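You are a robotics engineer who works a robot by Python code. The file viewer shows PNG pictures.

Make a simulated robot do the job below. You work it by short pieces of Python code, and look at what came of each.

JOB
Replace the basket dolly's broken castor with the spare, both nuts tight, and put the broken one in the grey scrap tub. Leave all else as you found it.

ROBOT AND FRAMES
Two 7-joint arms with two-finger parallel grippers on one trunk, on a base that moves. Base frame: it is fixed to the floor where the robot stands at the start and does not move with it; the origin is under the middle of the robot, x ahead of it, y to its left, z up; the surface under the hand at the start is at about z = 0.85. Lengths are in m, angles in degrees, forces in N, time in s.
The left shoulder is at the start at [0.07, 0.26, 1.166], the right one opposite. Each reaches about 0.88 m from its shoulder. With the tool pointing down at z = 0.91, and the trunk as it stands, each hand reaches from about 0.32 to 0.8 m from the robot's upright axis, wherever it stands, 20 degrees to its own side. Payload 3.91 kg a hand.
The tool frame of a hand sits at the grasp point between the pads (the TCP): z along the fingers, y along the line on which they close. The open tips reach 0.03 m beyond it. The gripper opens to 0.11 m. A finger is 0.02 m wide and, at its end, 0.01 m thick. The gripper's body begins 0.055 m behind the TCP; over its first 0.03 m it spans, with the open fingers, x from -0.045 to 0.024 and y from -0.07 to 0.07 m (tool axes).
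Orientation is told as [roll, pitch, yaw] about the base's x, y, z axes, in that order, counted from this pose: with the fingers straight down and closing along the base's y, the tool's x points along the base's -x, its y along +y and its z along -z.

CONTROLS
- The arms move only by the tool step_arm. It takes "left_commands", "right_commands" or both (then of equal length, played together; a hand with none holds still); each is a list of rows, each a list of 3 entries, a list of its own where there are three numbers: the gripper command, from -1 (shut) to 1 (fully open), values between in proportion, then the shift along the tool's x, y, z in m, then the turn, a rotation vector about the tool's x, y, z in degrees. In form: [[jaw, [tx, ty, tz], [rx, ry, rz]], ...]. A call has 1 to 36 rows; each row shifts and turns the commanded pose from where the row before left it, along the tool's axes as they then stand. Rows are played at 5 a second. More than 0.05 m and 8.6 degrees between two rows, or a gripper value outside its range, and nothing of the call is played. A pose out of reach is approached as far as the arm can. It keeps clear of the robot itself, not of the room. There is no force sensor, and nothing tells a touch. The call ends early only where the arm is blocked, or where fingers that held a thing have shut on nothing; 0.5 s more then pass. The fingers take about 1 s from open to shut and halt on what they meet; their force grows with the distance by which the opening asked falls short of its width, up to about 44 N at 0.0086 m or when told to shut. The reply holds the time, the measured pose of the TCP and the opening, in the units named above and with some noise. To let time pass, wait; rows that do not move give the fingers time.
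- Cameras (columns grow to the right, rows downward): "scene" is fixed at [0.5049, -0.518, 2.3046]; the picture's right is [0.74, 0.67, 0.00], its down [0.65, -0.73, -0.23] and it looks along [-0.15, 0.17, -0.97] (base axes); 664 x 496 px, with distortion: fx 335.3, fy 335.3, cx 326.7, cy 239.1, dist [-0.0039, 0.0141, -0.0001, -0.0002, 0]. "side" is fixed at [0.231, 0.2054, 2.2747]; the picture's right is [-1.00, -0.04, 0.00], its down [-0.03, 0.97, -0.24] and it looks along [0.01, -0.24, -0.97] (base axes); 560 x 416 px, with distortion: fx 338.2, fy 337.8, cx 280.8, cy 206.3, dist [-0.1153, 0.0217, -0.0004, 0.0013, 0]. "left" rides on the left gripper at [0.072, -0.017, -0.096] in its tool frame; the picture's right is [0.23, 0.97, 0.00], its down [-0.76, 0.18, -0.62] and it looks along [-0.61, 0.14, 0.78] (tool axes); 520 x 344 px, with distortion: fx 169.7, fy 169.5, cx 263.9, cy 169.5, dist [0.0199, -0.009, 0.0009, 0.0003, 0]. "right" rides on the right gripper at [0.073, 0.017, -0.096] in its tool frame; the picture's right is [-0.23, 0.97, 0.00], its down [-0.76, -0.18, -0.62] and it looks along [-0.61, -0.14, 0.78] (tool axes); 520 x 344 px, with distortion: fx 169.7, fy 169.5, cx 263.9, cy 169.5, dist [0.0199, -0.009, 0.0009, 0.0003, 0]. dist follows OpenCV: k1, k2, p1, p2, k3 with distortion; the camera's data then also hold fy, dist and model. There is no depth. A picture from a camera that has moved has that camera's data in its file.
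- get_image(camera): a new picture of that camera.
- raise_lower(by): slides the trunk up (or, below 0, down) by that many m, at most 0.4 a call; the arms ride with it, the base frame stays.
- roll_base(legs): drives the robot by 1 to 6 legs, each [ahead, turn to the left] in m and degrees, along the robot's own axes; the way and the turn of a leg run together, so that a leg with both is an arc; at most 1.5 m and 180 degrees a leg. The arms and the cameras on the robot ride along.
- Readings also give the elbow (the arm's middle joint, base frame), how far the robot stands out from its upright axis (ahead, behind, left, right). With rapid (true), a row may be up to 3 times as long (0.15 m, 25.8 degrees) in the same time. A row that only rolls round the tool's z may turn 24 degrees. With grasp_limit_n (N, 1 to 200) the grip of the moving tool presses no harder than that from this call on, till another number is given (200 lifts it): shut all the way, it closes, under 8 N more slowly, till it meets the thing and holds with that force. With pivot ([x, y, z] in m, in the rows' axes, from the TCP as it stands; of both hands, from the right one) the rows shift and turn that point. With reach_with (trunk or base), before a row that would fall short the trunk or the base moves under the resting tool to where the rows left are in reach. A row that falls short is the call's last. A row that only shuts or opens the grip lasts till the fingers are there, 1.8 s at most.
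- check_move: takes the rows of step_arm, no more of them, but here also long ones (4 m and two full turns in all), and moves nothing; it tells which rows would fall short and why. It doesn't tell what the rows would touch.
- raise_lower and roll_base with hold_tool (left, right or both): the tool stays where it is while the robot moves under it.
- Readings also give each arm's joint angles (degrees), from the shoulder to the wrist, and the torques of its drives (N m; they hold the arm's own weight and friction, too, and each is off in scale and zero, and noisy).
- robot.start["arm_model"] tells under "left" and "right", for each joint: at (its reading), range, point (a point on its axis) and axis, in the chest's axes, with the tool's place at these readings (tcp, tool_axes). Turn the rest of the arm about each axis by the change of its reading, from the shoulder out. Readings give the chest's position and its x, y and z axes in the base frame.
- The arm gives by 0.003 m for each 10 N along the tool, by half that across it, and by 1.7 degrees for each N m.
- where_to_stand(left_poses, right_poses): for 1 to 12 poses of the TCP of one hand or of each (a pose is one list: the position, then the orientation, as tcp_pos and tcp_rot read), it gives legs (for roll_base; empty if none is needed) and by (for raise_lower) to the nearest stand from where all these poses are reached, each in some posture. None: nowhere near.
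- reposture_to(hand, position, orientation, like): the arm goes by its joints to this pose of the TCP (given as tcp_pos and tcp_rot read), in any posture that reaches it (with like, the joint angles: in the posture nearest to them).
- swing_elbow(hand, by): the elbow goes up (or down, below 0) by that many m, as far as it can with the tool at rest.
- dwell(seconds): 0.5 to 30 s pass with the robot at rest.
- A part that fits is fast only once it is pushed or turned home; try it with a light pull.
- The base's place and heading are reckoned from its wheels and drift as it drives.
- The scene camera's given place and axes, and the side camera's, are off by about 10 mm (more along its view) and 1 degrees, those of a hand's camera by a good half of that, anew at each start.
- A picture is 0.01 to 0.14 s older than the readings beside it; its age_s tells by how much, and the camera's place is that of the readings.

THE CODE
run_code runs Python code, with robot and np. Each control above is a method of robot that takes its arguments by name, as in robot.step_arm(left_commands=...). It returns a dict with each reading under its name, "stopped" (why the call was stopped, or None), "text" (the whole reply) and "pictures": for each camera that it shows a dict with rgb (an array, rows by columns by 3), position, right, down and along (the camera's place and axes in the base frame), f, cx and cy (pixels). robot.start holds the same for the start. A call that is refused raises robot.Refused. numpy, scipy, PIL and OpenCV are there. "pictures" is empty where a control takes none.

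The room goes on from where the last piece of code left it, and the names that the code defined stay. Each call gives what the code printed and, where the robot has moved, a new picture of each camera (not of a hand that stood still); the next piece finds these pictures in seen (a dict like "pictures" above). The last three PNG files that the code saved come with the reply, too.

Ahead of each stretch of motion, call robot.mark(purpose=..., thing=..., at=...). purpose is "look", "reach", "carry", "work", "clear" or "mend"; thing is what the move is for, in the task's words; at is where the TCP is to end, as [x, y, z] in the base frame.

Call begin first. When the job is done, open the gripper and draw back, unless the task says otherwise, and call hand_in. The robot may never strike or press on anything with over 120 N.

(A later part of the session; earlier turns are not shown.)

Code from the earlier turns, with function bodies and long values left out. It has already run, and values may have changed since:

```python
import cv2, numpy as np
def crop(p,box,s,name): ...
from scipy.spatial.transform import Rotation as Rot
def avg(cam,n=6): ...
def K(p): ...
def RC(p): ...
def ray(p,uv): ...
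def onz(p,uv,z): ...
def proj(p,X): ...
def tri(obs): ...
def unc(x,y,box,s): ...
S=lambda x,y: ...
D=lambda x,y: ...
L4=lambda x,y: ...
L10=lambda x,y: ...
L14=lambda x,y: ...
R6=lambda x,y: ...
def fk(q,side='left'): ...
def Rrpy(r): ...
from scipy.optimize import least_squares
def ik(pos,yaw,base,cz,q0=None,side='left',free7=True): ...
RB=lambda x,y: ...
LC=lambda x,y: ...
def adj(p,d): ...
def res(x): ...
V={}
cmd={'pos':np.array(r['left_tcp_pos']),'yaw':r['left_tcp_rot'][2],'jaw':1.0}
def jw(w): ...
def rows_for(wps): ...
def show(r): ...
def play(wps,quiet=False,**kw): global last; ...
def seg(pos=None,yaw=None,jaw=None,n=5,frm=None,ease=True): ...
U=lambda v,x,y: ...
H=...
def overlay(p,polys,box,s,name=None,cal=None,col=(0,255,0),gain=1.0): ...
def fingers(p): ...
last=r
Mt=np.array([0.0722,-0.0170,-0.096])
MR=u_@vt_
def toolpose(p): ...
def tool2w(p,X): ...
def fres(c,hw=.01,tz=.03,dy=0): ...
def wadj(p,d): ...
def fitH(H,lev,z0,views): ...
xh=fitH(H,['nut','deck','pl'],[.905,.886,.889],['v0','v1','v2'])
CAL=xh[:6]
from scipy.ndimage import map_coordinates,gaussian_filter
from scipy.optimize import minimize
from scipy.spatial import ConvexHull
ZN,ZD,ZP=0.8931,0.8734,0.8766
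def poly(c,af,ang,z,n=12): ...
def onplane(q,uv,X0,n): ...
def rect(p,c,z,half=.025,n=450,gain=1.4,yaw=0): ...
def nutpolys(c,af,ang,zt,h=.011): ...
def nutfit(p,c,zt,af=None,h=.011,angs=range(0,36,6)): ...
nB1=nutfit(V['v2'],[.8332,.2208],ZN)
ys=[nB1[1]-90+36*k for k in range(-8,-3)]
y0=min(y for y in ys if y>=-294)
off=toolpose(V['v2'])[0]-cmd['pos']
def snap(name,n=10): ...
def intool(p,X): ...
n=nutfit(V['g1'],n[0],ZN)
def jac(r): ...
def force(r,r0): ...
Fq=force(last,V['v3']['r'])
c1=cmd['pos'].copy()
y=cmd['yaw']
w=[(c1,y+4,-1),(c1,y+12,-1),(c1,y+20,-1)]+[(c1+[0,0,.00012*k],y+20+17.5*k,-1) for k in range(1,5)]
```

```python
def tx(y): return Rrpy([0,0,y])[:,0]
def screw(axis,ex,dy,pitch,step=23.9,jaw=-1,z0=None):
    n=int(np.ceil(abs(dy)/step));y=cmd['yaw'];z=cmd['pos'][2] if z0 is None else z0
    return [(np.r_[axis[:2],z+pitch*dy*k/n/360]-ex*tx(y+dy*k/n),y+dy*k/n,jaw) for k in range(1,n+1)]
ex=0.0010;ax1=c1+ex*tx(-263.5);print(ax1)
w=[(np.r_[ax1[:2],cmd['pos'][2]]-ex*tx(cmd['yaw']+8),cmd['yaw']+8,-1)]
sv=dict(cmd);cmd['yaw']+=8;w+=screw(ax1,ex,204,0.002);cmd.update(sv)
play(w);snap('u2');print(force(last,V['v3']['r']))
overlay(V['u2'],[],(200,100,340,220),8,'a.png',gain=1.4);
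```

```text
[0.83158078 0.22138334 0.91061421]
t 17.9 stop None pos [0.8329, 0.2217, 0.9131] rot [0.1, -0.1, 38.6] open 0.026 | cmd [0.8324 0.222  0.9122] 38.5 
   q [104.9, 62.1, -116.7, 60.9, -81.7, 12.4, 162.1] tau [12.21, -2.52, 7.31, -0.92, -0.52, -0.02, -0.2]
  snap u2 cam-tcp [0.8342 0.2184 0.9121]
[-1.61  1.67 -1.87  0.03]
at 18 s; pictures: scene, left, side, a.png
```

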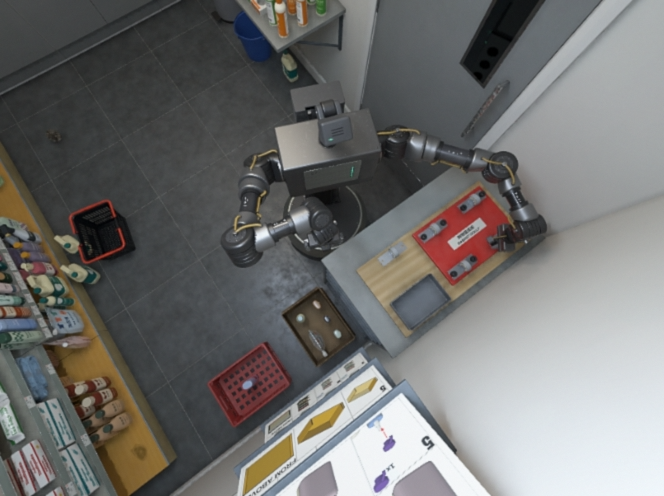

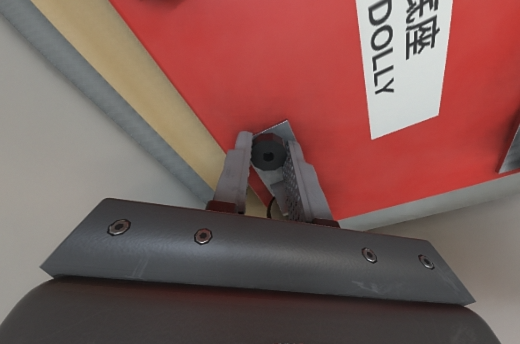

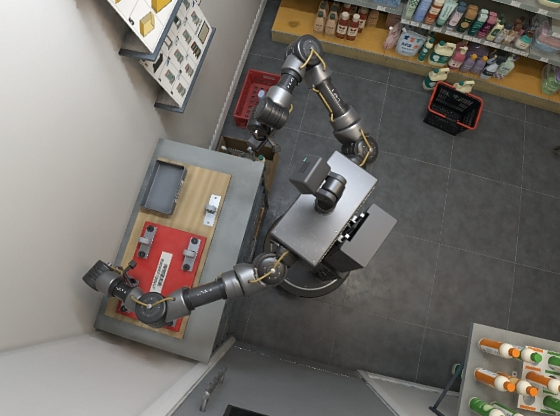

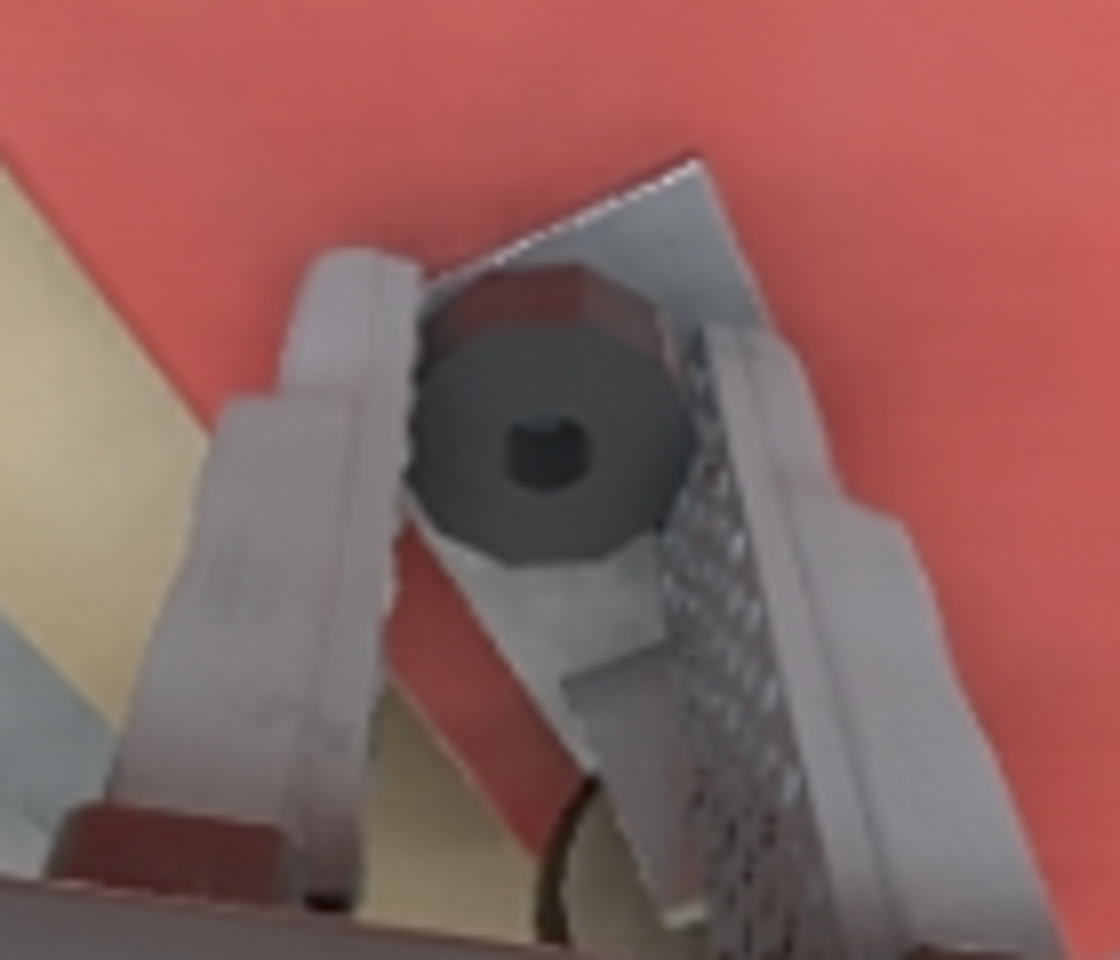

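```python
ax1=np.array([0.8318,0.2212])
JO=jw(0.037)
play([(cmd['pos'],cmd['yaw'],JO)]+screw(ax1,0,-324,0,jaw=JO));snap('b1');free1=last
overlay(V['b1'],[],(200,100,340,220),8,'a.png',gain=1.4);
crop(V['b1'],(150,0,520,250),3.6,'b.png');crop(V['u1'],(20,0,480,260),3,'c.png')
```

```text
t 21.8 stop None pos [0.833, 0.2197, 0.9118] rot [-0.1, 0.0, 74.6] open 0.0369 | cmd [0.8318 0.2212 0.9122] -285.5 
   q [114.2, 59.8, -136.6, 65.5, -71.5, 21.1, -155.6] tau [13.76, -5.34, 7.84, -2.25, 0.05, 0.14, -0.17]
  snap b1 cam-tcp [0.8339 0.2194 0.9122]
at 22 s; pictures: scene, left, side, a.png, b.png, c.png
```

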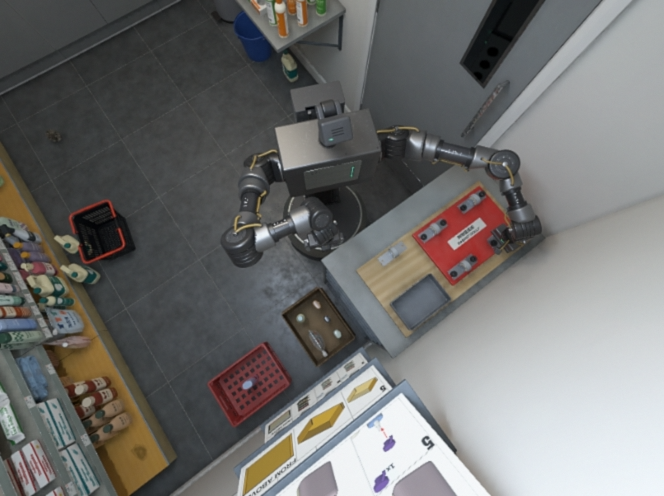

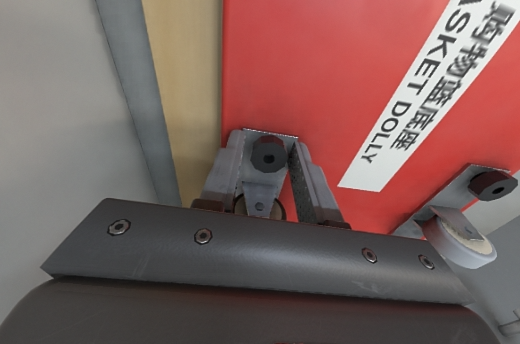

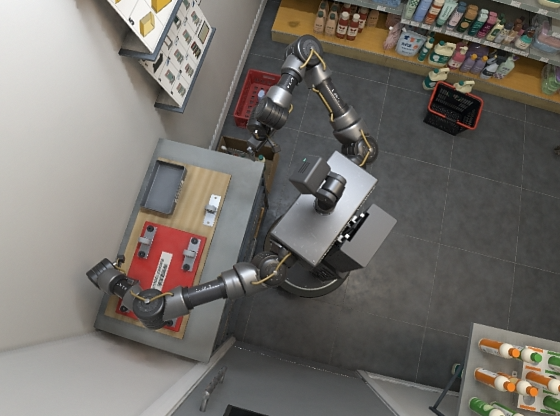

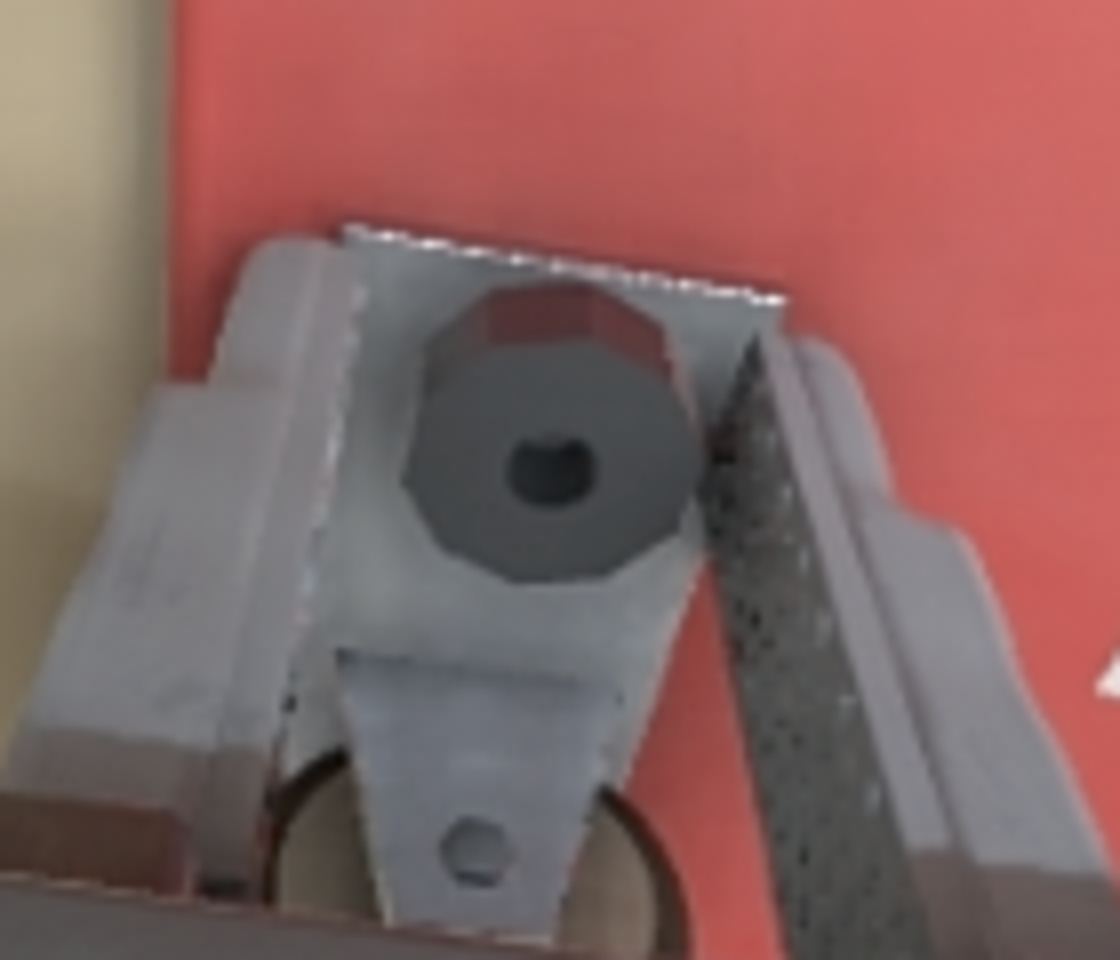

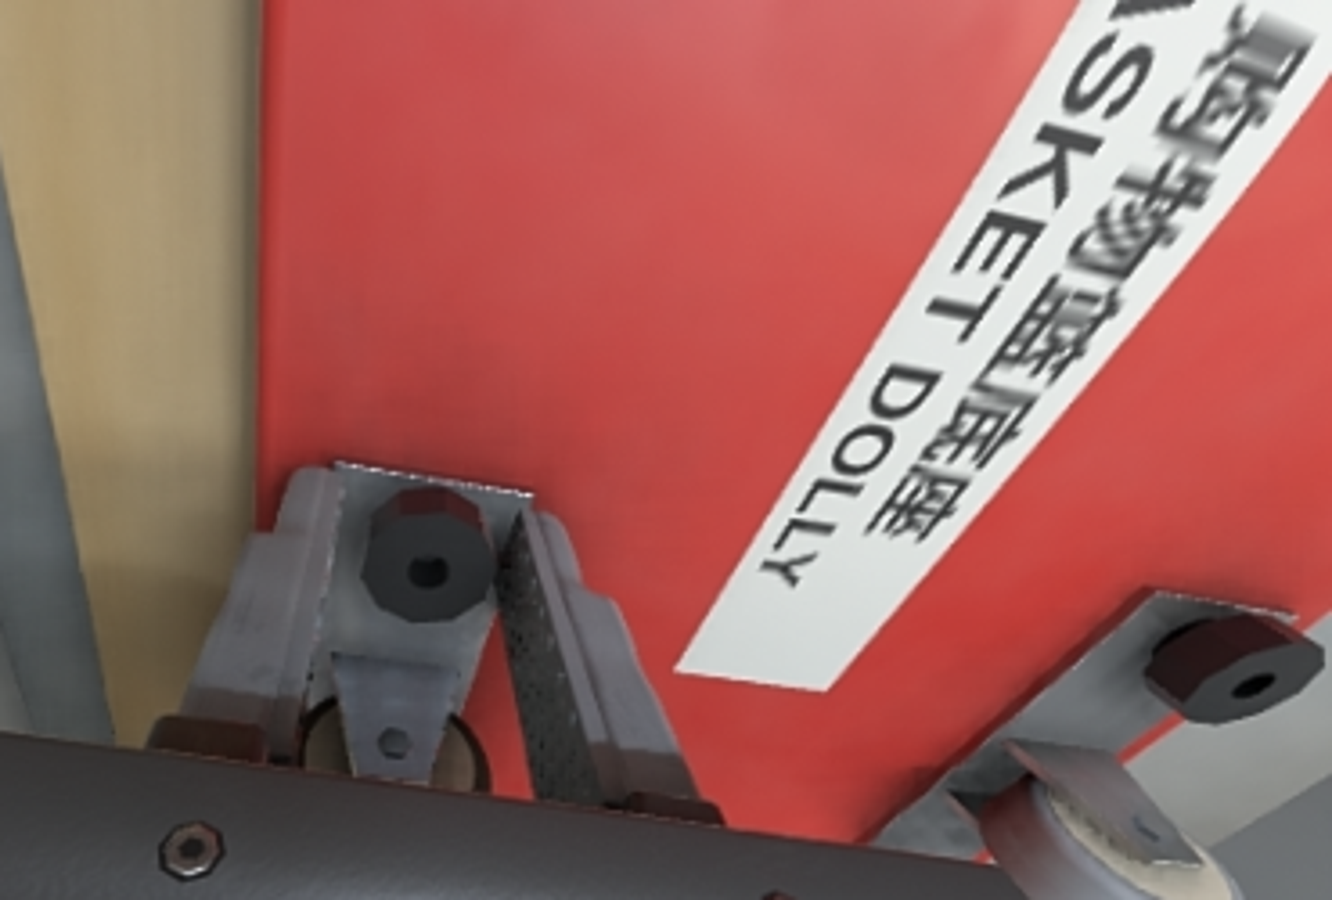

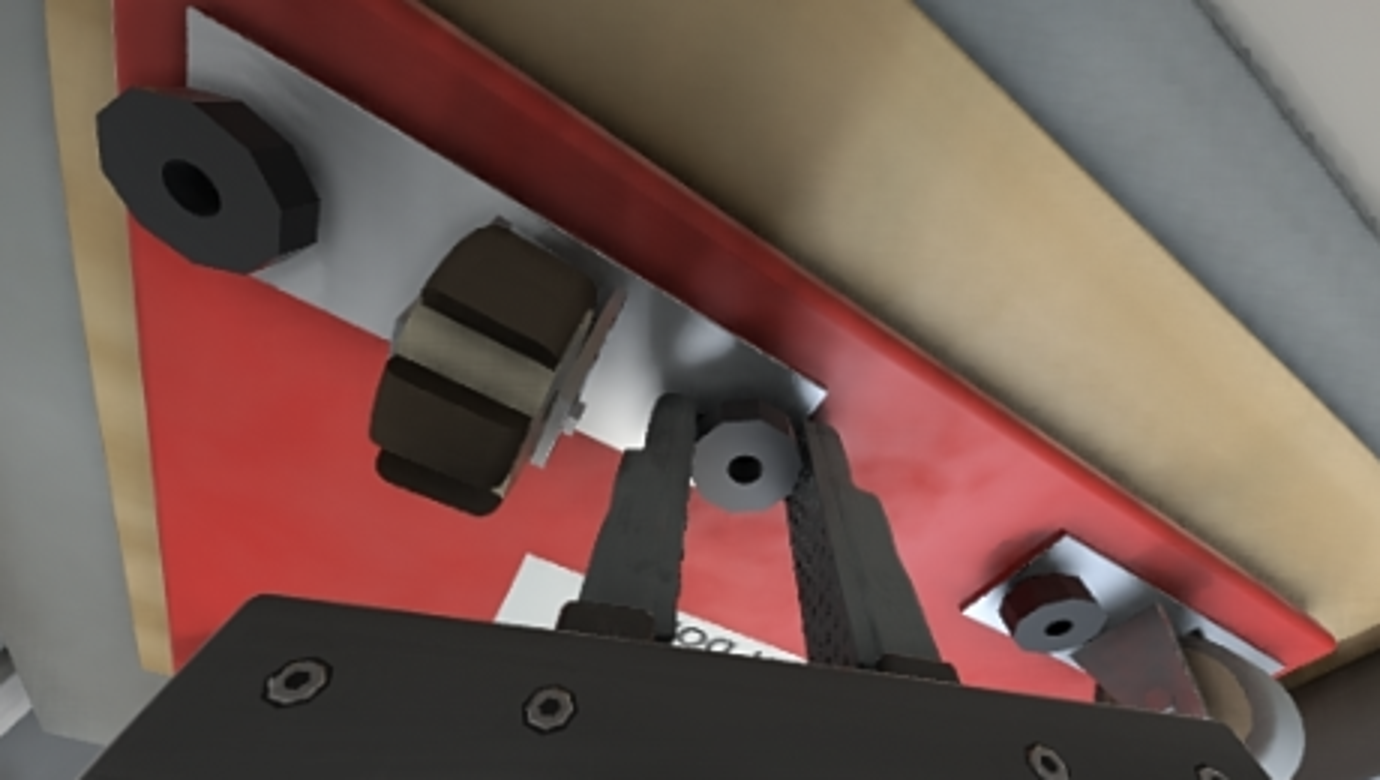

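```python
OB=[]
for n_,(obs,l) in H.items():
    for v,uv in obs: OB.append((n_,v,uv))
LV={n_:l for n_,(obs,l) in H.items()}
def add(v,box,s,**pts):
    global OB
    for k,xy in pts.items():
        OB=[o for o in OB if not(o[0]==k and o[1]==v)];OB.append((k,v,np.array(unc(*xy,box,s))))
add('v2',(215,85),9,B1=(417,293),B2=(200,890),pB1f=(288,103),pB1n=(602,216))
add('v2',(160,105),7,lab4=(1187,392))
add('v1',(235,5),8,C2=(288,275),C1=(672,870),pC2f=(356,67),pC2a=(127,316),pC1a=(592,959),pC1b=(788,817),lab1=(87,793))
add('v1',(0,0),9,N3=(810,697),pN3=(1045,636),pN3b=(932,835))
add('v1',(160,105),7,N2=(95,248),N1=(463,525))
add('v3',(200,90),8,B1=(537,416),pB1f=(412,155),pB1n=(753,352))
add('g1',(200,100),8,B1=(549,452),pB1f=(412,153))
add('u1',(20,0),3,B2=(191,187),pB2f=(189,7),lab3=(527,554),C2=(1057,627),pC2f=(1067,533),pC2a=(962,610),pC1b=(1285,665))
add('u1',(200,100),8,pB1f=(768,246),B1=(546,453))
add('u2',(200,100),8,pB1n=(700,160),B1=(547,453))
add('b1',(150,0),3.6,lab3=(674,670),lab4=(828,691),pN3=(1155,592),pN3b=(1297,615),N3=(1254,685))
add('b1',(200,100),8,pB1f=(345,230),pB1n=(788,298),B1=(552,471))
def corner(p,uv,w=4):
    g=p['rgb'][...,1].astype(np.float32);c=np.array([[uv]],np.float32);cv2.cornerSubPix(g,c,(w,w),(-1,-1),(3,50,.001));return c[0,0].astype(float)
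crop(V['u2'],(350,100,520,180),7,'a.png');crop(V['g1'],(310,190,450,245),8,'b.png',);crop(V['v3'],(320,105,520,235),6,'c.png')
```

```text
at 22 s; pictures: a.png, b.png, c.png
```

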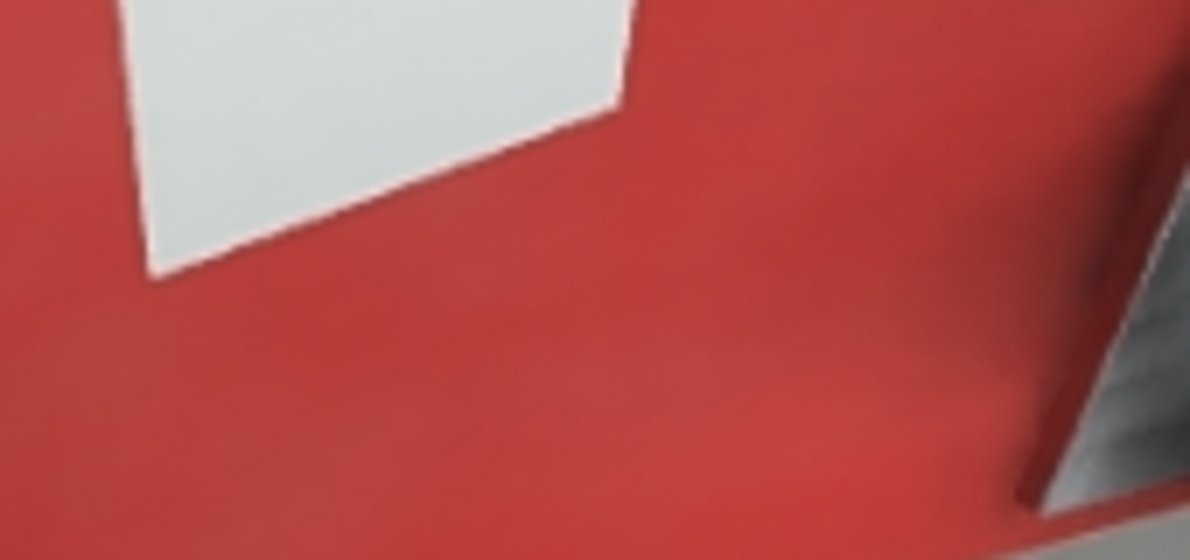

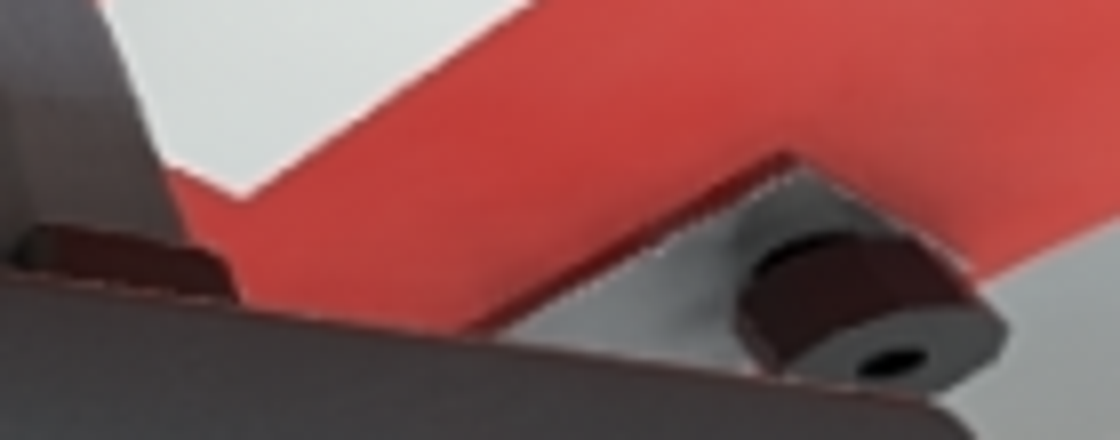

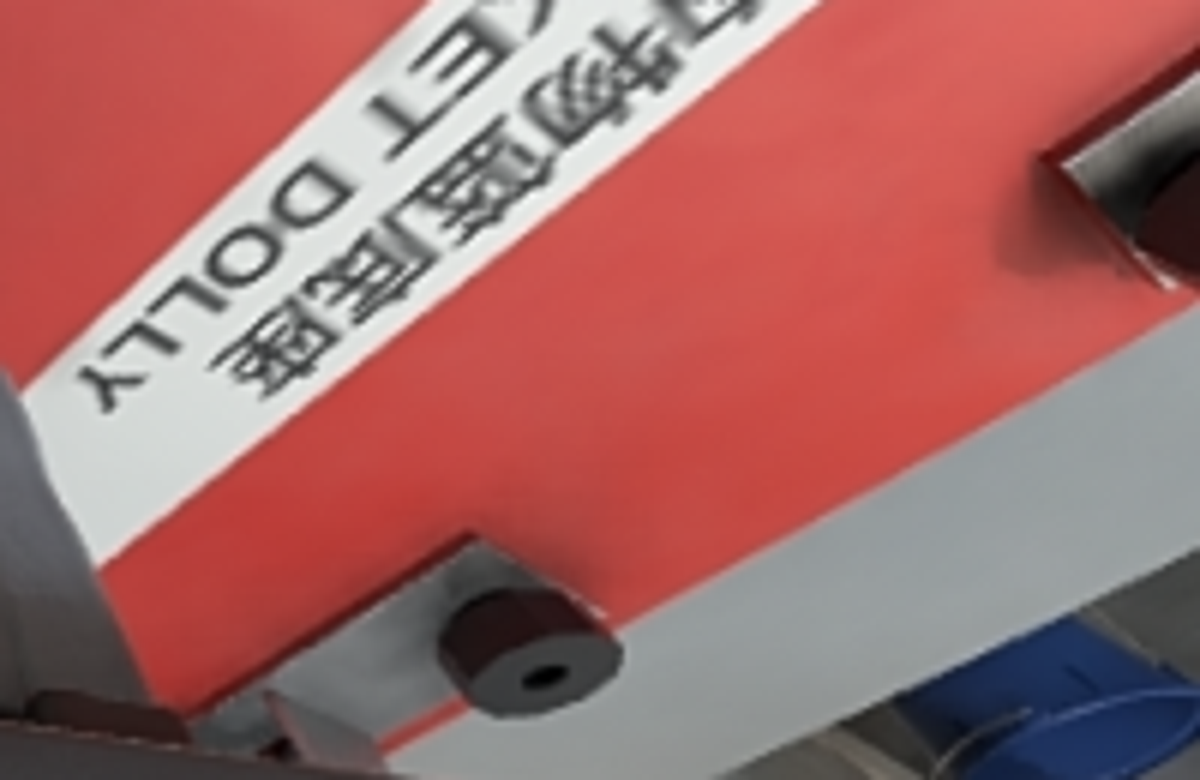

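```python
add('u2',(350,100),7,lab3=(150,281),lab4=(621,104),pN2=(1039,517))
add('g1',(310,190),8,lab4=(243,200),pN3=(803,166),N3=(892,363))
add('v3',(320,105),6,pN3=(480,542),N3=(544,677),pN2=(1060,165))
# dolly model: cx,cy,heading,a,b,hs(stud half pitch),pl,pw,lu,lw,zdeck,zpl,znut,lcu,lcw,bu,bw
D0=np.array([.7222,.1845,-12.35,.1145,.101,.0555,.0675,.022,.097,.023,.8734,.8766,.8931,0,0,0,0])
def dpt(d,u,w,z):
    a=np.radians(d[2]);return np.array([d[0]+w*np.cos(a)-u*np.sin(a),d[1]+w*np.sin(a)+u*np.cos(a),z])
def dmodel(d):
    a,b,hs,pl,pw,lu,lw,zd,zp,zn,lcu,lcw,bu,bw=d[3:]
    m={'N1':(-a-hs,-b,zn),'N2':(-a+hs,-b,zn),'N3':(a-hs,-b,zn),'N4':(a+hs,-b,zn),'C1':(-a-hs,b,zn),'C2':(-a+hs,b,zn),'B1':(a-hs,b,zn),'B2':(a+hs,b,zn),
    'lab1':(lcu-lu,lcw+lw,zd),'lab2':(lcu-lu,lcw-lw,zd),'lab3':(lcu+lu,lcw+lw,zd),'lab4':(lcu+lu,lcw-lw,zd),
    'pC2a':(-a+pl,b-pw,zp),'pC2f':(-a+pl,b+pw,zp),'pC1a':(-a-pl,b-pw,zp),'pC1b':(-a-pl,b+pw,zp),'pN2':(-a+pl,-b+pw,zp),'pN3':(a-pl,-b+pw,zp),'pN3b':(a-pl,-b-pw,zp),'pN4':(a+pl,-b+pw,zp),
    'pB1f':(a-pl+bu,b+pw+bw,zp),'pB1n':(a-pl+bu,b-pw+bw,zp),'pB2f':(a+pl+bu,b+pw+bw,zp),'pB2n':(a+pl+bu,b-pw+bw,zp)}
    return {k:dpt(d,*v) for k,v in m.items()}
def camof(v,cal,e):
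    p=V[v];t,R=toolpose(p);t=t+e[:3];R=Rot.from_rotvec(e[3:]).as_matrix()@R;q=dict(p);q['position']=t+R@Mt;q['right'],q['down'],q['along']=(R@MR).T
    return adj(q,cal),t,R
def labedges(v,q,m):
    out=[];g=V[v]['rgb'].astype(float);cen=(m['lab1']+m['lab4'])/2
    for a,b,nn_ in [('lab1','lab2',6),('lab2','lab4',24),('lab4','lab3',6),('lab3','lab1',24)]:
        for t in np.linspace(.06,.94,nn_):
            X=m[a]+(m[b]-m[a])*t
            if (X-q['position'])@q['along']<.04: continue
            u0,u1,uc=proj(q,[X,X+(m[b]-m[a])*.01,X+(cen-X)*.01]);d=(u1-u0)/np.linalg.norm(u1-u0);nr=np.array([d[1],-d[0]]);nr*=np.sign(nr@(uc-u0))
            if not(6<u0[0]<513 and 6<u0[1]<240): continue
            s_=np.arange(-4,4.01,.1);Q=u0+s_[:,None]*nr;pr=np.array([map_coordinates(g[...,c],[Q[:,1],Q[:,0]],order=1) for c in range(3)])
            if pr[0,0]<1.5*pr[1,0] or pr[1,-1]<1.4*pr[1,0] or pr[0,-1]>1.15*pr[1,-1]: continue
            Y=np.array([.299,.587,.114])@pr;mid=(Y[:5].mean()+Y[-5:].mean())/2;k=np.where((Y[:-1]<mid)&(Y[1:]>=mid))[0]
            if len(k)==1: out.append((a,b,Q[k[0]]+.05*nr))
    return out
def lres(q,m,E):
    if not E: return []
    uv=np.array([e[2] for e in E]);xn=cv2.undistortPoints(uv[:,None],K(q),np.array(q['dist'],float))[:,0];R=RC(q);r=[]
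    for (a,b,_),x_ in zip(E,xn):
        l=np.cross(R.T@(m[a]-q['position']),R.T@(m[b]-q['position']));r.append((l@[x_[0],x_[1],1])/np.hypot(l[0],l[1])*170)
    return r
EV={};turns={('B1','u1'):90,('B1','u2'):302,('B1','b1'):302}
def vres(v,cal,e,m,pitch,E):
    q,t,R=camof(v,cal,e);r=[]
    ob=[o for o in OB if o[1]==v]
    if ob: r+=list(((proj(q,[m[k]+[0,0,pitch*turns.get((k,v),0)/360] for k,_,_ in ob])-[o[2] for o in ob])/.3).ravel())
    r+=list(np.array(lres(q,m,E))/.45)
    r+=list(e[:3]/.0012)+list((t-V[v]['tcp'])/.0009)+list(e[3:]/np.radians(.07))+list(Rot.from_matrix(R@Rrpy(V[v]['rot']).T).as_rotvec()/np.radians(.08))
    return r
def BA(views):
    global CAL,D0,PITCH
    m=dmodel(D0);E={v:labedges(v,camof(v,CAL,EV.get(v,np.zeros(6)))[0],m) for v in views}
    def res(x):
        m=dmodel(x[9:26]);r=[]
        for i,v in enumerate(views): r+=vres(v,x[:6],x[26+6*i:32+6*i],m,x[8],E[v])
        r+=list(fres(x[:6],.01+x[6],.03,x[7])/.6)+[x[6]/.001,x[7]/.0005]+list(x[:3]/.006)+list(x[3:6]/np.radians(.4))+list(x[22:26]/.002)
        return np.array(r)
    x0=np.r_[CAL,0,0,.002,D0,np.concatenate([EV.get(v,np.zeros(6)) for v in views])]
    s=least_squares(res,x0,loss='soft_l1',x_scale='jac',max_nfev=15);x=s.x;sd=np.sqrt(np.diag(np.linalg.inv(s.jac.T@s.jac)))
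    CAL=x[:6];D0=x[9:26];PITCH=x[8];m=dmodel(D0)
    print('cost',round(s.cost,1),len(s.fun),'cal',(CAL[:3]*1000).round(1),np.degrees(CAL[3:]).round(2),'pitch',PITCH.round(4),sd[8].round(4),'\n',D0.round(4).tolist(),'\nB1',m['B1'].round(4),'B2',m['B2'].round(4))
    for i,v in enumerate(views):
        EV[v]=x[26+6*i:32+6*i];q,t,R=camof(v,CAL,EV[v]);print(v,len(E[v]),t.round(4),'true-cmd',((t-V[v]['cmd'][0])*1000).round(1),'B1 in tool',(R.T@(m['B1']+[0,0,PITCH*turns.get(('B1',v),0)/360]-t)*1000).round(1))
np.set_printoptions(suppress=True,linewidth=160)
for _ in range(2): BA(['v0','v1','v2','v3','g1','u1','u2','b1'])
```

```text
cost 30695.3 540 cal [-12.1   2.8 -62.6] [7.13 0.65 1.61] pitch -0.9612 1.9399 
 [0.7348, 0.2403, -18.6897, 0.0675, 0.1025, 0.052, 0.1452, 0.0732, 0.0592, 0.0289, 0.8555, 0.5662, 0.8701, -0.0218, -0.0028, 0.0799, 0.0053] 
B1 [0.8369 0.2221 0.8701] B2 [0.8702 0.3207 0.8701]
v0 44 [ 0.6814 -0.1394  1.1029] true-cmd [ 24.2 -14.9   3.2] B1 in tool [119.4 371.4 238.4]
v1 41 [0.7389 0.0965 1.0272] true-cmd [-11.1  26.5 -22.8] B1 in tool [147.5 -60.2 157. ]
v2 45 [0.8211 0.2429 0.9676] true-cmd [ -4.9  26.9 -32.4] B1 in tool [ 19.5 -15.9  97.7]
v3 40 [0.8332 0.2587 0.9057] true-cmd [  2.2  36.5 -27.5] B1 in tool [36.5  0.6 35.8]
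g1 31 [0.8618 0.2268 0.9112] true-cmd [30.8  4.4  0.6] B1 in tool [ 1.9 25.8 40.8]
u1 12 [0.835  0.22   0.9066] true-cmd [ 3.5 -2.4 -4.5] B1 in tool [  1.3  -1.2 276.8]
u2 25 [ 0.7853 -1.0428  1.0859] true-cmd [  -47.1 -1264.8   173.7] B1 in tool [-1487.5   324.3   574.5]
b1 40 [0.8468 0.2522 0.8704] true-cmd [ 15.   31.  -41.8] B1 in tool [ 40.2  31.8 805.7]
cost 23227.1 495 cal [-12.1   2.8 -62.6] [7.13 0.65 1.61] pitch 0.0003 0.0446 
 [0.7348, 0.2402, -18.6889, 0.0675, 0.1025, 0.052, 0.1452, 0.0732, 0.0592, 0.0289, 0.8555, 0.5661, 0.8701, -0.0218, -0.0028, 0.0798, 0.0052] 
B1 [0.8369 0.2221 0.8701] B2 [0.8702 0.3207 0.8701]
v0 52 [ 0.6814 -0.1394  1.1029] true-cmd [ 24.2 -14.9   3.2] B1 in tool [119.4 371.4 238.4]
v1 18 [0.7389 0.0965 1.0272] true-cmd [-11.1  26.5 -22.8] B1 in tool [147.5 -60.2 157.1]
v2 37 [0.8211 0.2429 0.9676] true-cmd [ -4.9  26.9 -32.4] B1 in tool [ 19.5 -15.9  97.7]
v3 44 [0.8332 0.2587 0.9057] true-cmd [  2.2  36.5 -27.5] B1 in tool [36.5  0.6 35.8]
g1 31 [0.8618 0.2267 0.9112] true-cmd [30.8  4.4  0.6] B1 in tool [ 1.9 25.8 40.8]
u1 8 [0.835  0.22   0.9066] true-cmd [ 3.5 -2.4 -4.5] B1 in tool [ 2.  -1.8 36.4]
u2 0 [0.7982 0.0311 1.1253] true-cmd [ -34.2 -190.9  213. ] B1 in tool [ 21.6 309.4  81.7]
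b1 43 [0.8468 0.2522 0.8704] true-cmd [ 15.   31.  -41.8] B1 in tool [31.7  0.6 -0.4]
at 22 s; pictures: none, as the robot has not moved
```

```python
CAL=xh[:6].copy();D0=np.array([.7222,.1845,-12.35,.1145,.101,.0555,.0675,.022,.097,.023,.8734,.8766,.8931,0,0,0,0]);EV={}
def gn(res,x0,it=6,c=2.5):
    x=np.array(x0,float)
    for k in range(it):
        r=res(x);J=np.array([(res(x+1e-6*e)-r)/1e-6 for e in np.eye(len(x))]).T
        w=np.ones(len(r)) if k<2 else 1/np.sqrt(1+(r/c)**2)
        x=x-np.linalg.lstsq(J*w[:,None],r*w,rcond=None)[0]
    Jw=J*w[:,None];return x,res(x),np.sqrt(np.diag(np.linalg.pinv(Jw.T@Jw)))
def BA(views):
    global CAL,D0,PITCH
    m=dmodel(D0);E={v:labedges(v,camof(v,CAL,EV.get(v,np.zeros(6)))[0],m) for v in views}
    def res(x):
        m=dmodel(x[9:26]);r=[]
        for i,v in enumerate(views): r+=vres(v,x[:6],x[26+6*i:32+6*i],m,x[8],E[v])
        r+=list(fres(x[:6],.01+x[6],.03,x[7])/.6)+[x[6]/.001,x[7]/.0005]+list(x[:3]/.006)+list(x[3:6]/np.radians(.4))+list(x[22:26]/.002)
        return np.array(r)
    x0=np.r_[CAL,0,0,.002,D0,np.concatenate([EV.get(v,np.zeros(6)) for v in views])]
    x,r,sd=gn(res,x0)
    CAL=x[:6];D0=x[9:26];PITCH=x[8];m=dmodel(D0)
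    print('rms',r.std().round(2),np.median(abs(r)).round(2),len(r),'cal',(CAL[:3]*1000).round(1),np.degrees(CAL[3:]).round(2),'pitch',PITCH.round(4),sd[8].round(4),'\n',D0.round(4).tolist(),'\nB1',m['B1'].round(4),'B2',m['B2'].round(4))
    for i,v in enumerate(views):
        EV[v]=x[26+6*i:32+6*i];q,t,R=camof(v,CAL,EV[v]);print(v,len(E[v]),t.round(4),'true-cmd',((t-V[v]['cmd'][0])*1000).round(1),'B1 in tool',(R.T@(m['B1']+[0,0,PITCH*turns.get(('B1',v),0)/360]-t)*1000).round(1),'tilt',np.degrees(R[:2,2]).round(2))
        for k,vv,uv in OB:
            if vv==v:
                e=proj(q,m[k]+[0,0,PITCH*turns.get((k,v),0)/360])[0]-uv
                if np.abs(e).max()>.9: print('     ',k,e.round(1))
for _ in range(2): BA(['v0','v1','v2','v3','g1','u1','u2','b1'])
```

```text
rms 2217.75 0.34 540 cal [-1.9 -2.5  8.7] [ 0.05 -0.28  0.64] pitch 0.0016 0.0004 
 [0.7223, 0.1841, -12.5169, 0.1148, 0.0999, 0.0559, 0.0676, 0.0217, 0.0951, 0.0232, 0.8761, 0.8792, 0.896, -0.0, -0.0001, -0.0001, -0.0001] 
B1 [0.8325 0.2199 0.896 ] B2 [0.8568 0.3291 0.896 ]
v0 44 [ 0.6577 -0.1243  1.0993] true-cmd [ 0.5  0.2 -0.4] B1 in tool [ 56.9 382.  203.1] tilt [-0.01 -0.03]
v1 41 [0.7515 0.0692 1.0516] true-cmd [ 1.5 -0.8  1.6] B1 in tool [ 137.2 -102.1  155.8] tilt [-0.11  0.12]
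v2 45 [0.8276 0.2152 0.9991] true-cmd [ 1.6 -0.8 -0.9] B1 in tool [ -5.1  -4.7 103. ] tilt [-0.12  0.05]
v3 40 [0.8318 0.2216 0.9319] true-cmd [ 0.8 -0.6 -1.3] B1 in tool [ 1.5 -0.6 35.9] tilt [-0.03 -0.33]
g1 31 [0.8325 0.2212 0.9116] true-cmd [ 1.5 -1.2  1. ] B1 in tool [ 1.2  0.2 15.6] tilt [ 0.13 -0.15]
u1 12 [0.8314 0.2202 0.9119] true-cmd [-0.1 -2.2  0.8] B1 in tool [ 1.1  0.3 15.5] tilt [ 0.01 -0.27]
u2 25 [0.8336 0.2204 0.9129] true-cmd [ 1.2 -1.6  0.7] B1 in tool [ 1.1  0.2 15.6] tilt [-0.04  0.16]
      pN2 [-9295.4 12355.1]
b1 40 [0.8334 0.2195 0.9118] true-cmd [ 1.6 -1.7 -0.4] B1 in tool [-0.1  1.  14.4] tilt [ 0.09 -0.01]
rms 2224.33 0.29 563 cal [-1.9 -2.6  8.6] [ 0.01 -0.29  0.63] pitch 0.0016 0.0004 
 [0.7223, 0.1841, -12.511, 0.1148, 0.0999, 0.056, 0.0676, 0.0217, 0.0951, 0.0231, 0.8761, 0.8793, 0.8961, -0.0, -0.0001, -0.0001, -0.0001] 
B1 [0.8325 0.2199 0.8961] B2 [0.8568 0.3292 0.8961]
v0 44 [ 0.6577 -0.1243  1.0994] true-cmd [ 0.5  0.2 -0.3] B1 in tool [ 56.8 382.  203.1] tilt [-0.01 -0.03]
v1 47 [0.7516 0.0692 1.0516] true-cmd [ 1.6 -0.8  1.6] B1 in tool [ 137.1 -102.2  155.7] tilt [-0.11  0.12]
v2 46 [0.8276 0.2151 0.9991] true-cmd [ 1.6 -0.9 -0.9] B1 in tool [ -5.1  -4.7 103. ] tilt [-0.12  0.05]
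v3 44 [0.8318 0.2216 0.932 ] true-cmd [ 0.8 -0.6 -1.3] B1 in tool [ 1.5 -0.6 35.9] tilt [-0.03 -0.33]
g1 44 [0.8325 0.2213 0.9116] true-cmd [ 1.5 -1.1  1. ] B1 in tool [ 1.3  0.2 15.5] tilt [ 0.13 -0.15]
u1 11 [0.8314 0.2202 0.9119] true-cmd [-0.1 -2.2  0.9] B1 in tool [ 1.1  0.3 15.5] tilt [ 0.01 -0.27]
u2 25 [0.8336 0.2204 0.9129] true-cmd [ 1.2 -1.6  0.7] B1 in tool [ 1.1  0.2 15.5] tilt [-0.04  0.16]
      pN2 [-9517.6 12654.3]
b1 40 [0.8334 0.2195 0.9118] true-cmd [ 1.6 -1.7 -0.4] B1 in tool [-0.1  1.  14.4] tilt [ 0.08 -0.01]
at 22 s; pictures: none, as the robot has not moved
```

```python
OB=[('pN4',v,uv) if (k,v)==('pN2','u2') else (k,v,uv) for k,v,uv in OB]
BA(['v0','v1','v2','v3','g1','u1','u2','b1'])
def hole(p,uv,rad):
    g=p['rgb'].astype(float)@[.299,.587,.114];c=np.array(uv,float)
    for _ in range(4):
        s_=np.arange(-1.6*rad,1.6*rad+.01,.2);a,b=np.meshgrid(s_,s_);I=map_coordinates(g,[c[1]+b,c[0]+a],order=1);rr=np.hypot(a,b)
        hi=np.median(I[(rr>1.35*rad)&(rr<1.6*rad)]);lo=np.median(I[rr<.45*rad]);M_=(I<(hi*.55+lo*.45))&(rr<1.5*rad)
        if M_.sum()<5: return None
        c=c+[a[M_].mean(),b[M_].mean()]
    return c if hi-lo>8 else None
def loc(v,nuts=(),pr=True):
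    global OB
    m=dmodel(D0);e=np.r_[(V[v]['tcp']-toolpose(V[v])[0])*.6,0,0,0]
    for it in range(2):
        q=camof(v,CAL,e)[0];E=labedges(v,q,m)
        for k in nuts:
            uv=proj(q,m[k])[0];rad=np.linalg.norm(proj(q,poly(m[k],.008,0,m[k][2],24))-uv,axis=1).max();c=hole(V[v],uv,rad)
            OB=[o for o in OB if not(o[0]==k and o[1]==v)]
            if c is not None: OB.append((k,v,c))
        e,r,sd=gn(lambda e:np.array(vres(v,CAL,e,m,PITCH,E)),e,5)
    EV[v]=e;q,t,R=camof(v,CAL,e)
    if pr: print('  loc',v,len(E),t.round(4),'true-cmd',((t-V[v]['cmd'][0])*1000).round(1),'sd',(sd[:3]*1000).round(2),'rms',r.std().round(2))
    return q,t,R
ax1=np.array([0.8310,0.2213]);p=np.r_[ax1,cmd['pos'][2]+.0006]
play([(p,cmd['yaw'],JO),(p,cmd['yaw'],-1)]+screw(ax1,0,324,.0018,z0=p[2]));snap('u3');print(force(last,free1));loc('u3');loc('u2')
overlay(V['u3'],[],(200,100,340,220),8,'a.png',gain=1.4);
```

```text
rms 0.57 0.32 562 cal [-1.8 -2.6  8.6] [ 0.02 -0.31  0.63] pitch 0.0016 0.0004 
 [0.7223, 0.1841, -12.5183, 0.1148, 0.0999, 0.056, 0.0676, 0.0217, 0.0951, 0.0231, 0.8761, 0.8793, 0.8961, -0.0001, -0.0001, -0.0002, -0.0001] 
B1 [0.8325 0.2199 0.8961] B2 [0.8568 0.3292 0.8961]
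v0 44 [ 0.6577 -0.1243  1.0994] true-cmd [ 0.5  0.2 -0.3] B1 in tool [ 56.9 382.  203.1] tilt [-0.01 -0.03]
v1 47 [0.7516 0.0691 1.0516] true-cmd [ 1.6 -0.9  1.6] B1 in tool [ 137.1 -102.2  155.7] tilt [-0.11  0.12]
v2 46 [0.8276 0.2151 0.9991] true-cmd [ 1.6 -0.9 -0.9] B1 in tool [ -5.1  -4.7 103.1] tilt [-0.12  0.05]
v3 44 [0.8319 0.2216 0.932 ] true-cmd [ 0.8 -0.6 -1.2] B1 in tool [ 1.5 -0.5 35.9] tilt [-0.04 -0.34]
g1 43 [0.8325 0.2213 0.9116] true-cmd [ 1.5 -1.1  1. ] B1 in tool [ 1.3  0.2 15.5] tilt [ 0.13 -0.15]
u1 11 [0.8314 0.2202 0.912 ] true-cmd [-0.1 -2.2  0.9] B1 in tool [ 1.1  0.3 15.5] tilt [ 0.01 -0.28]
u2 25 [0.8335 0.2205 0.9128] true-cmd [ 1.2 -1.5  0.5] B1 in tool [ 1.2  0.1 15.4] tilt [-0.02  0.14]
b1 40 [0.8335 0.2195 0.9118] true-cmd [ 1.7 -1.7 -0.4] B1 in tool [-0.1  1.  14.5] tilt [ 0.08 -0.01]
t 25.6 stop None pos [0.8323, 0.2199, 0.9134] rot [-0.1, 0.0, 38.9] open 0.0266 | cmd [0.831  0.2213 0.9144] 38.5 
   q [107.0, 62.2, -120.1, 62.4, -80.3, 13.9, 163.6] tau [13.83, -2.76, 8.09, -1.75, -0.8, -0.68, -0.19]
  snap u3 cam-tcp [0.8322 0.2191 0.9141]
[-0.6   4.32  3.12 -0.04]
  loc u3 25 [0.8324 0.2194 0.9138] true-cmd [ 1.4 -1.9 -0.6] sd [0.13 0.32 0.31] rms 0.29
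  loc u2 25 [0.8335 0.2205 0.9127] true-cmd [ 1.2 -1.5  0.5] sd [0.08 0.17 0.2 ] rms 0.51
at 26 s; pictures: scene, left, side, a.png
```

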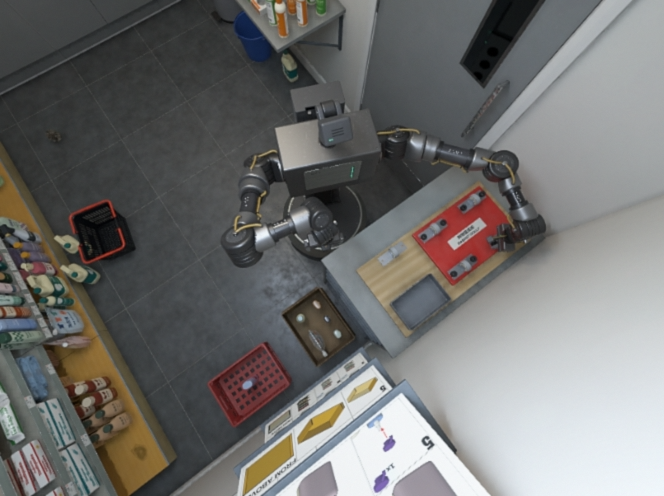

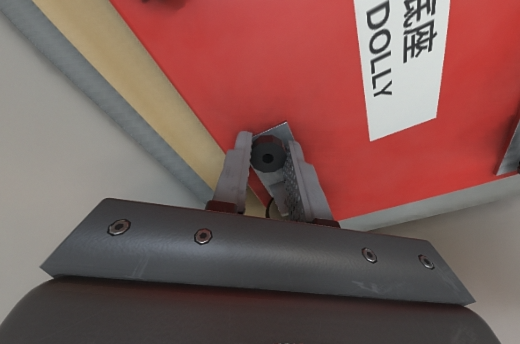

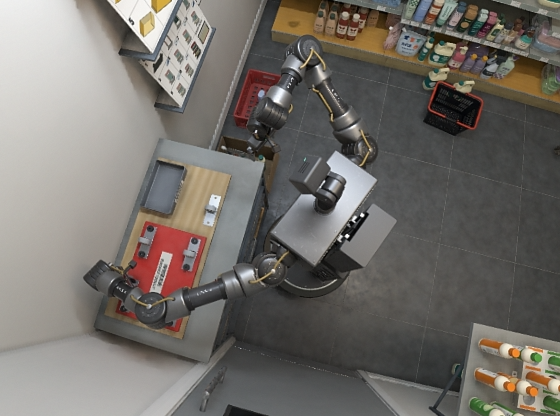

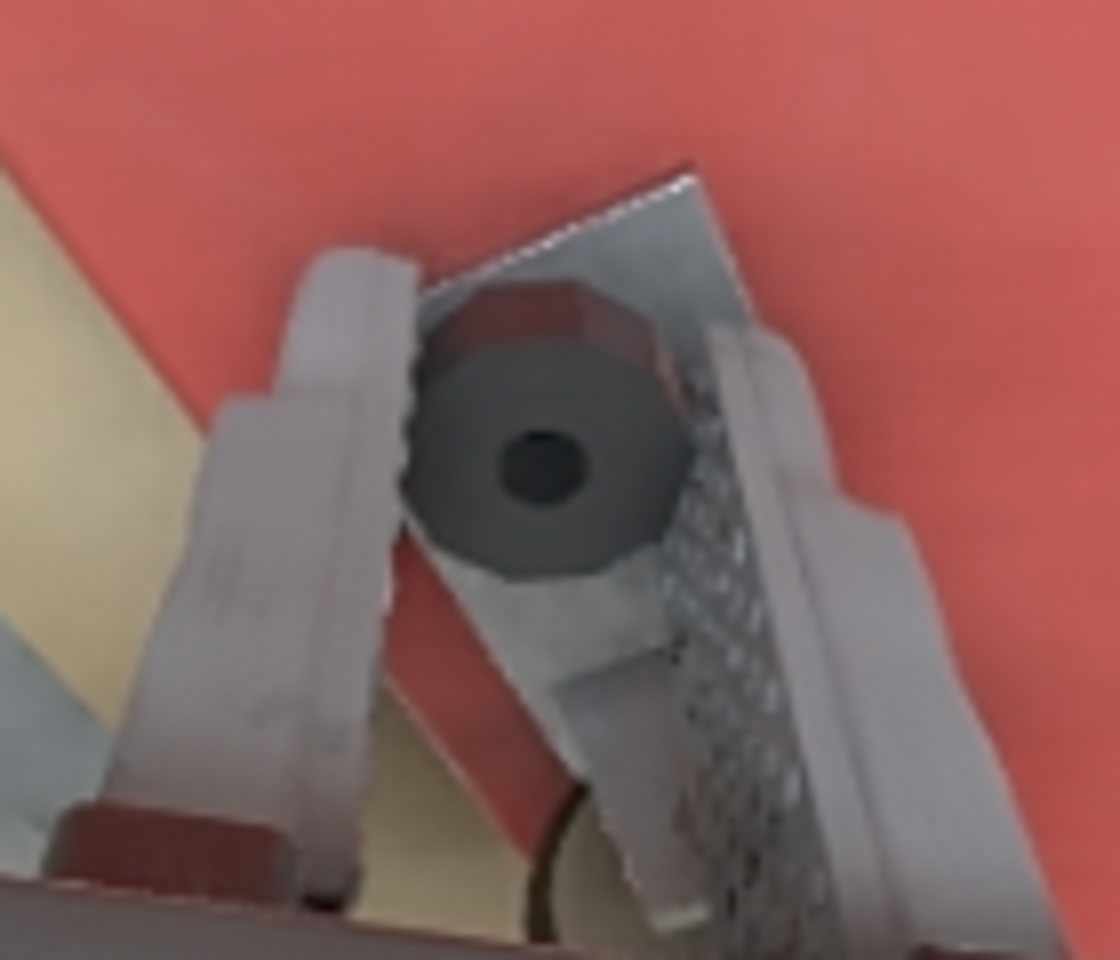

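```python
prev=last
play([(cmd['pos']+[0,0,.0015],cmd['yaw'],-1)]);snap('p1');print(force(last,free1),force(last,prev));loc('p1')
overlay(V['p1'],[],(200,100,340,220),8,'a.png',gain=1.4);
```

```text
t 25.9 stop None pos [0.8323, 0.2199, 0.9134] rot [-0.1, 0.0, 38.9] open 0.0266 | cmd [0.831  0.2213 0.9159] 38.5 
   q [107.0, 62.2, -120.1, 62.4, -80.3, 13.9, 163.6] tau [15.76, -2.19, 8.99, -1.8, -0.92, -0.59, -0.23]
  snap p1 cam-tcp [0.8322 0.2191 0.9141]
[-1.21  4.4   7.55 -0.07] [-0.6   0.08  4.44 -0.04]
  loc p1 25 [0.8324 0.2193 0.9138] true-cmd [ 1.4 -2.  -2.1] sd [0.13 0.32 0.31] rms 0.33
at 26 s; pictures: scene, side, a.png
```

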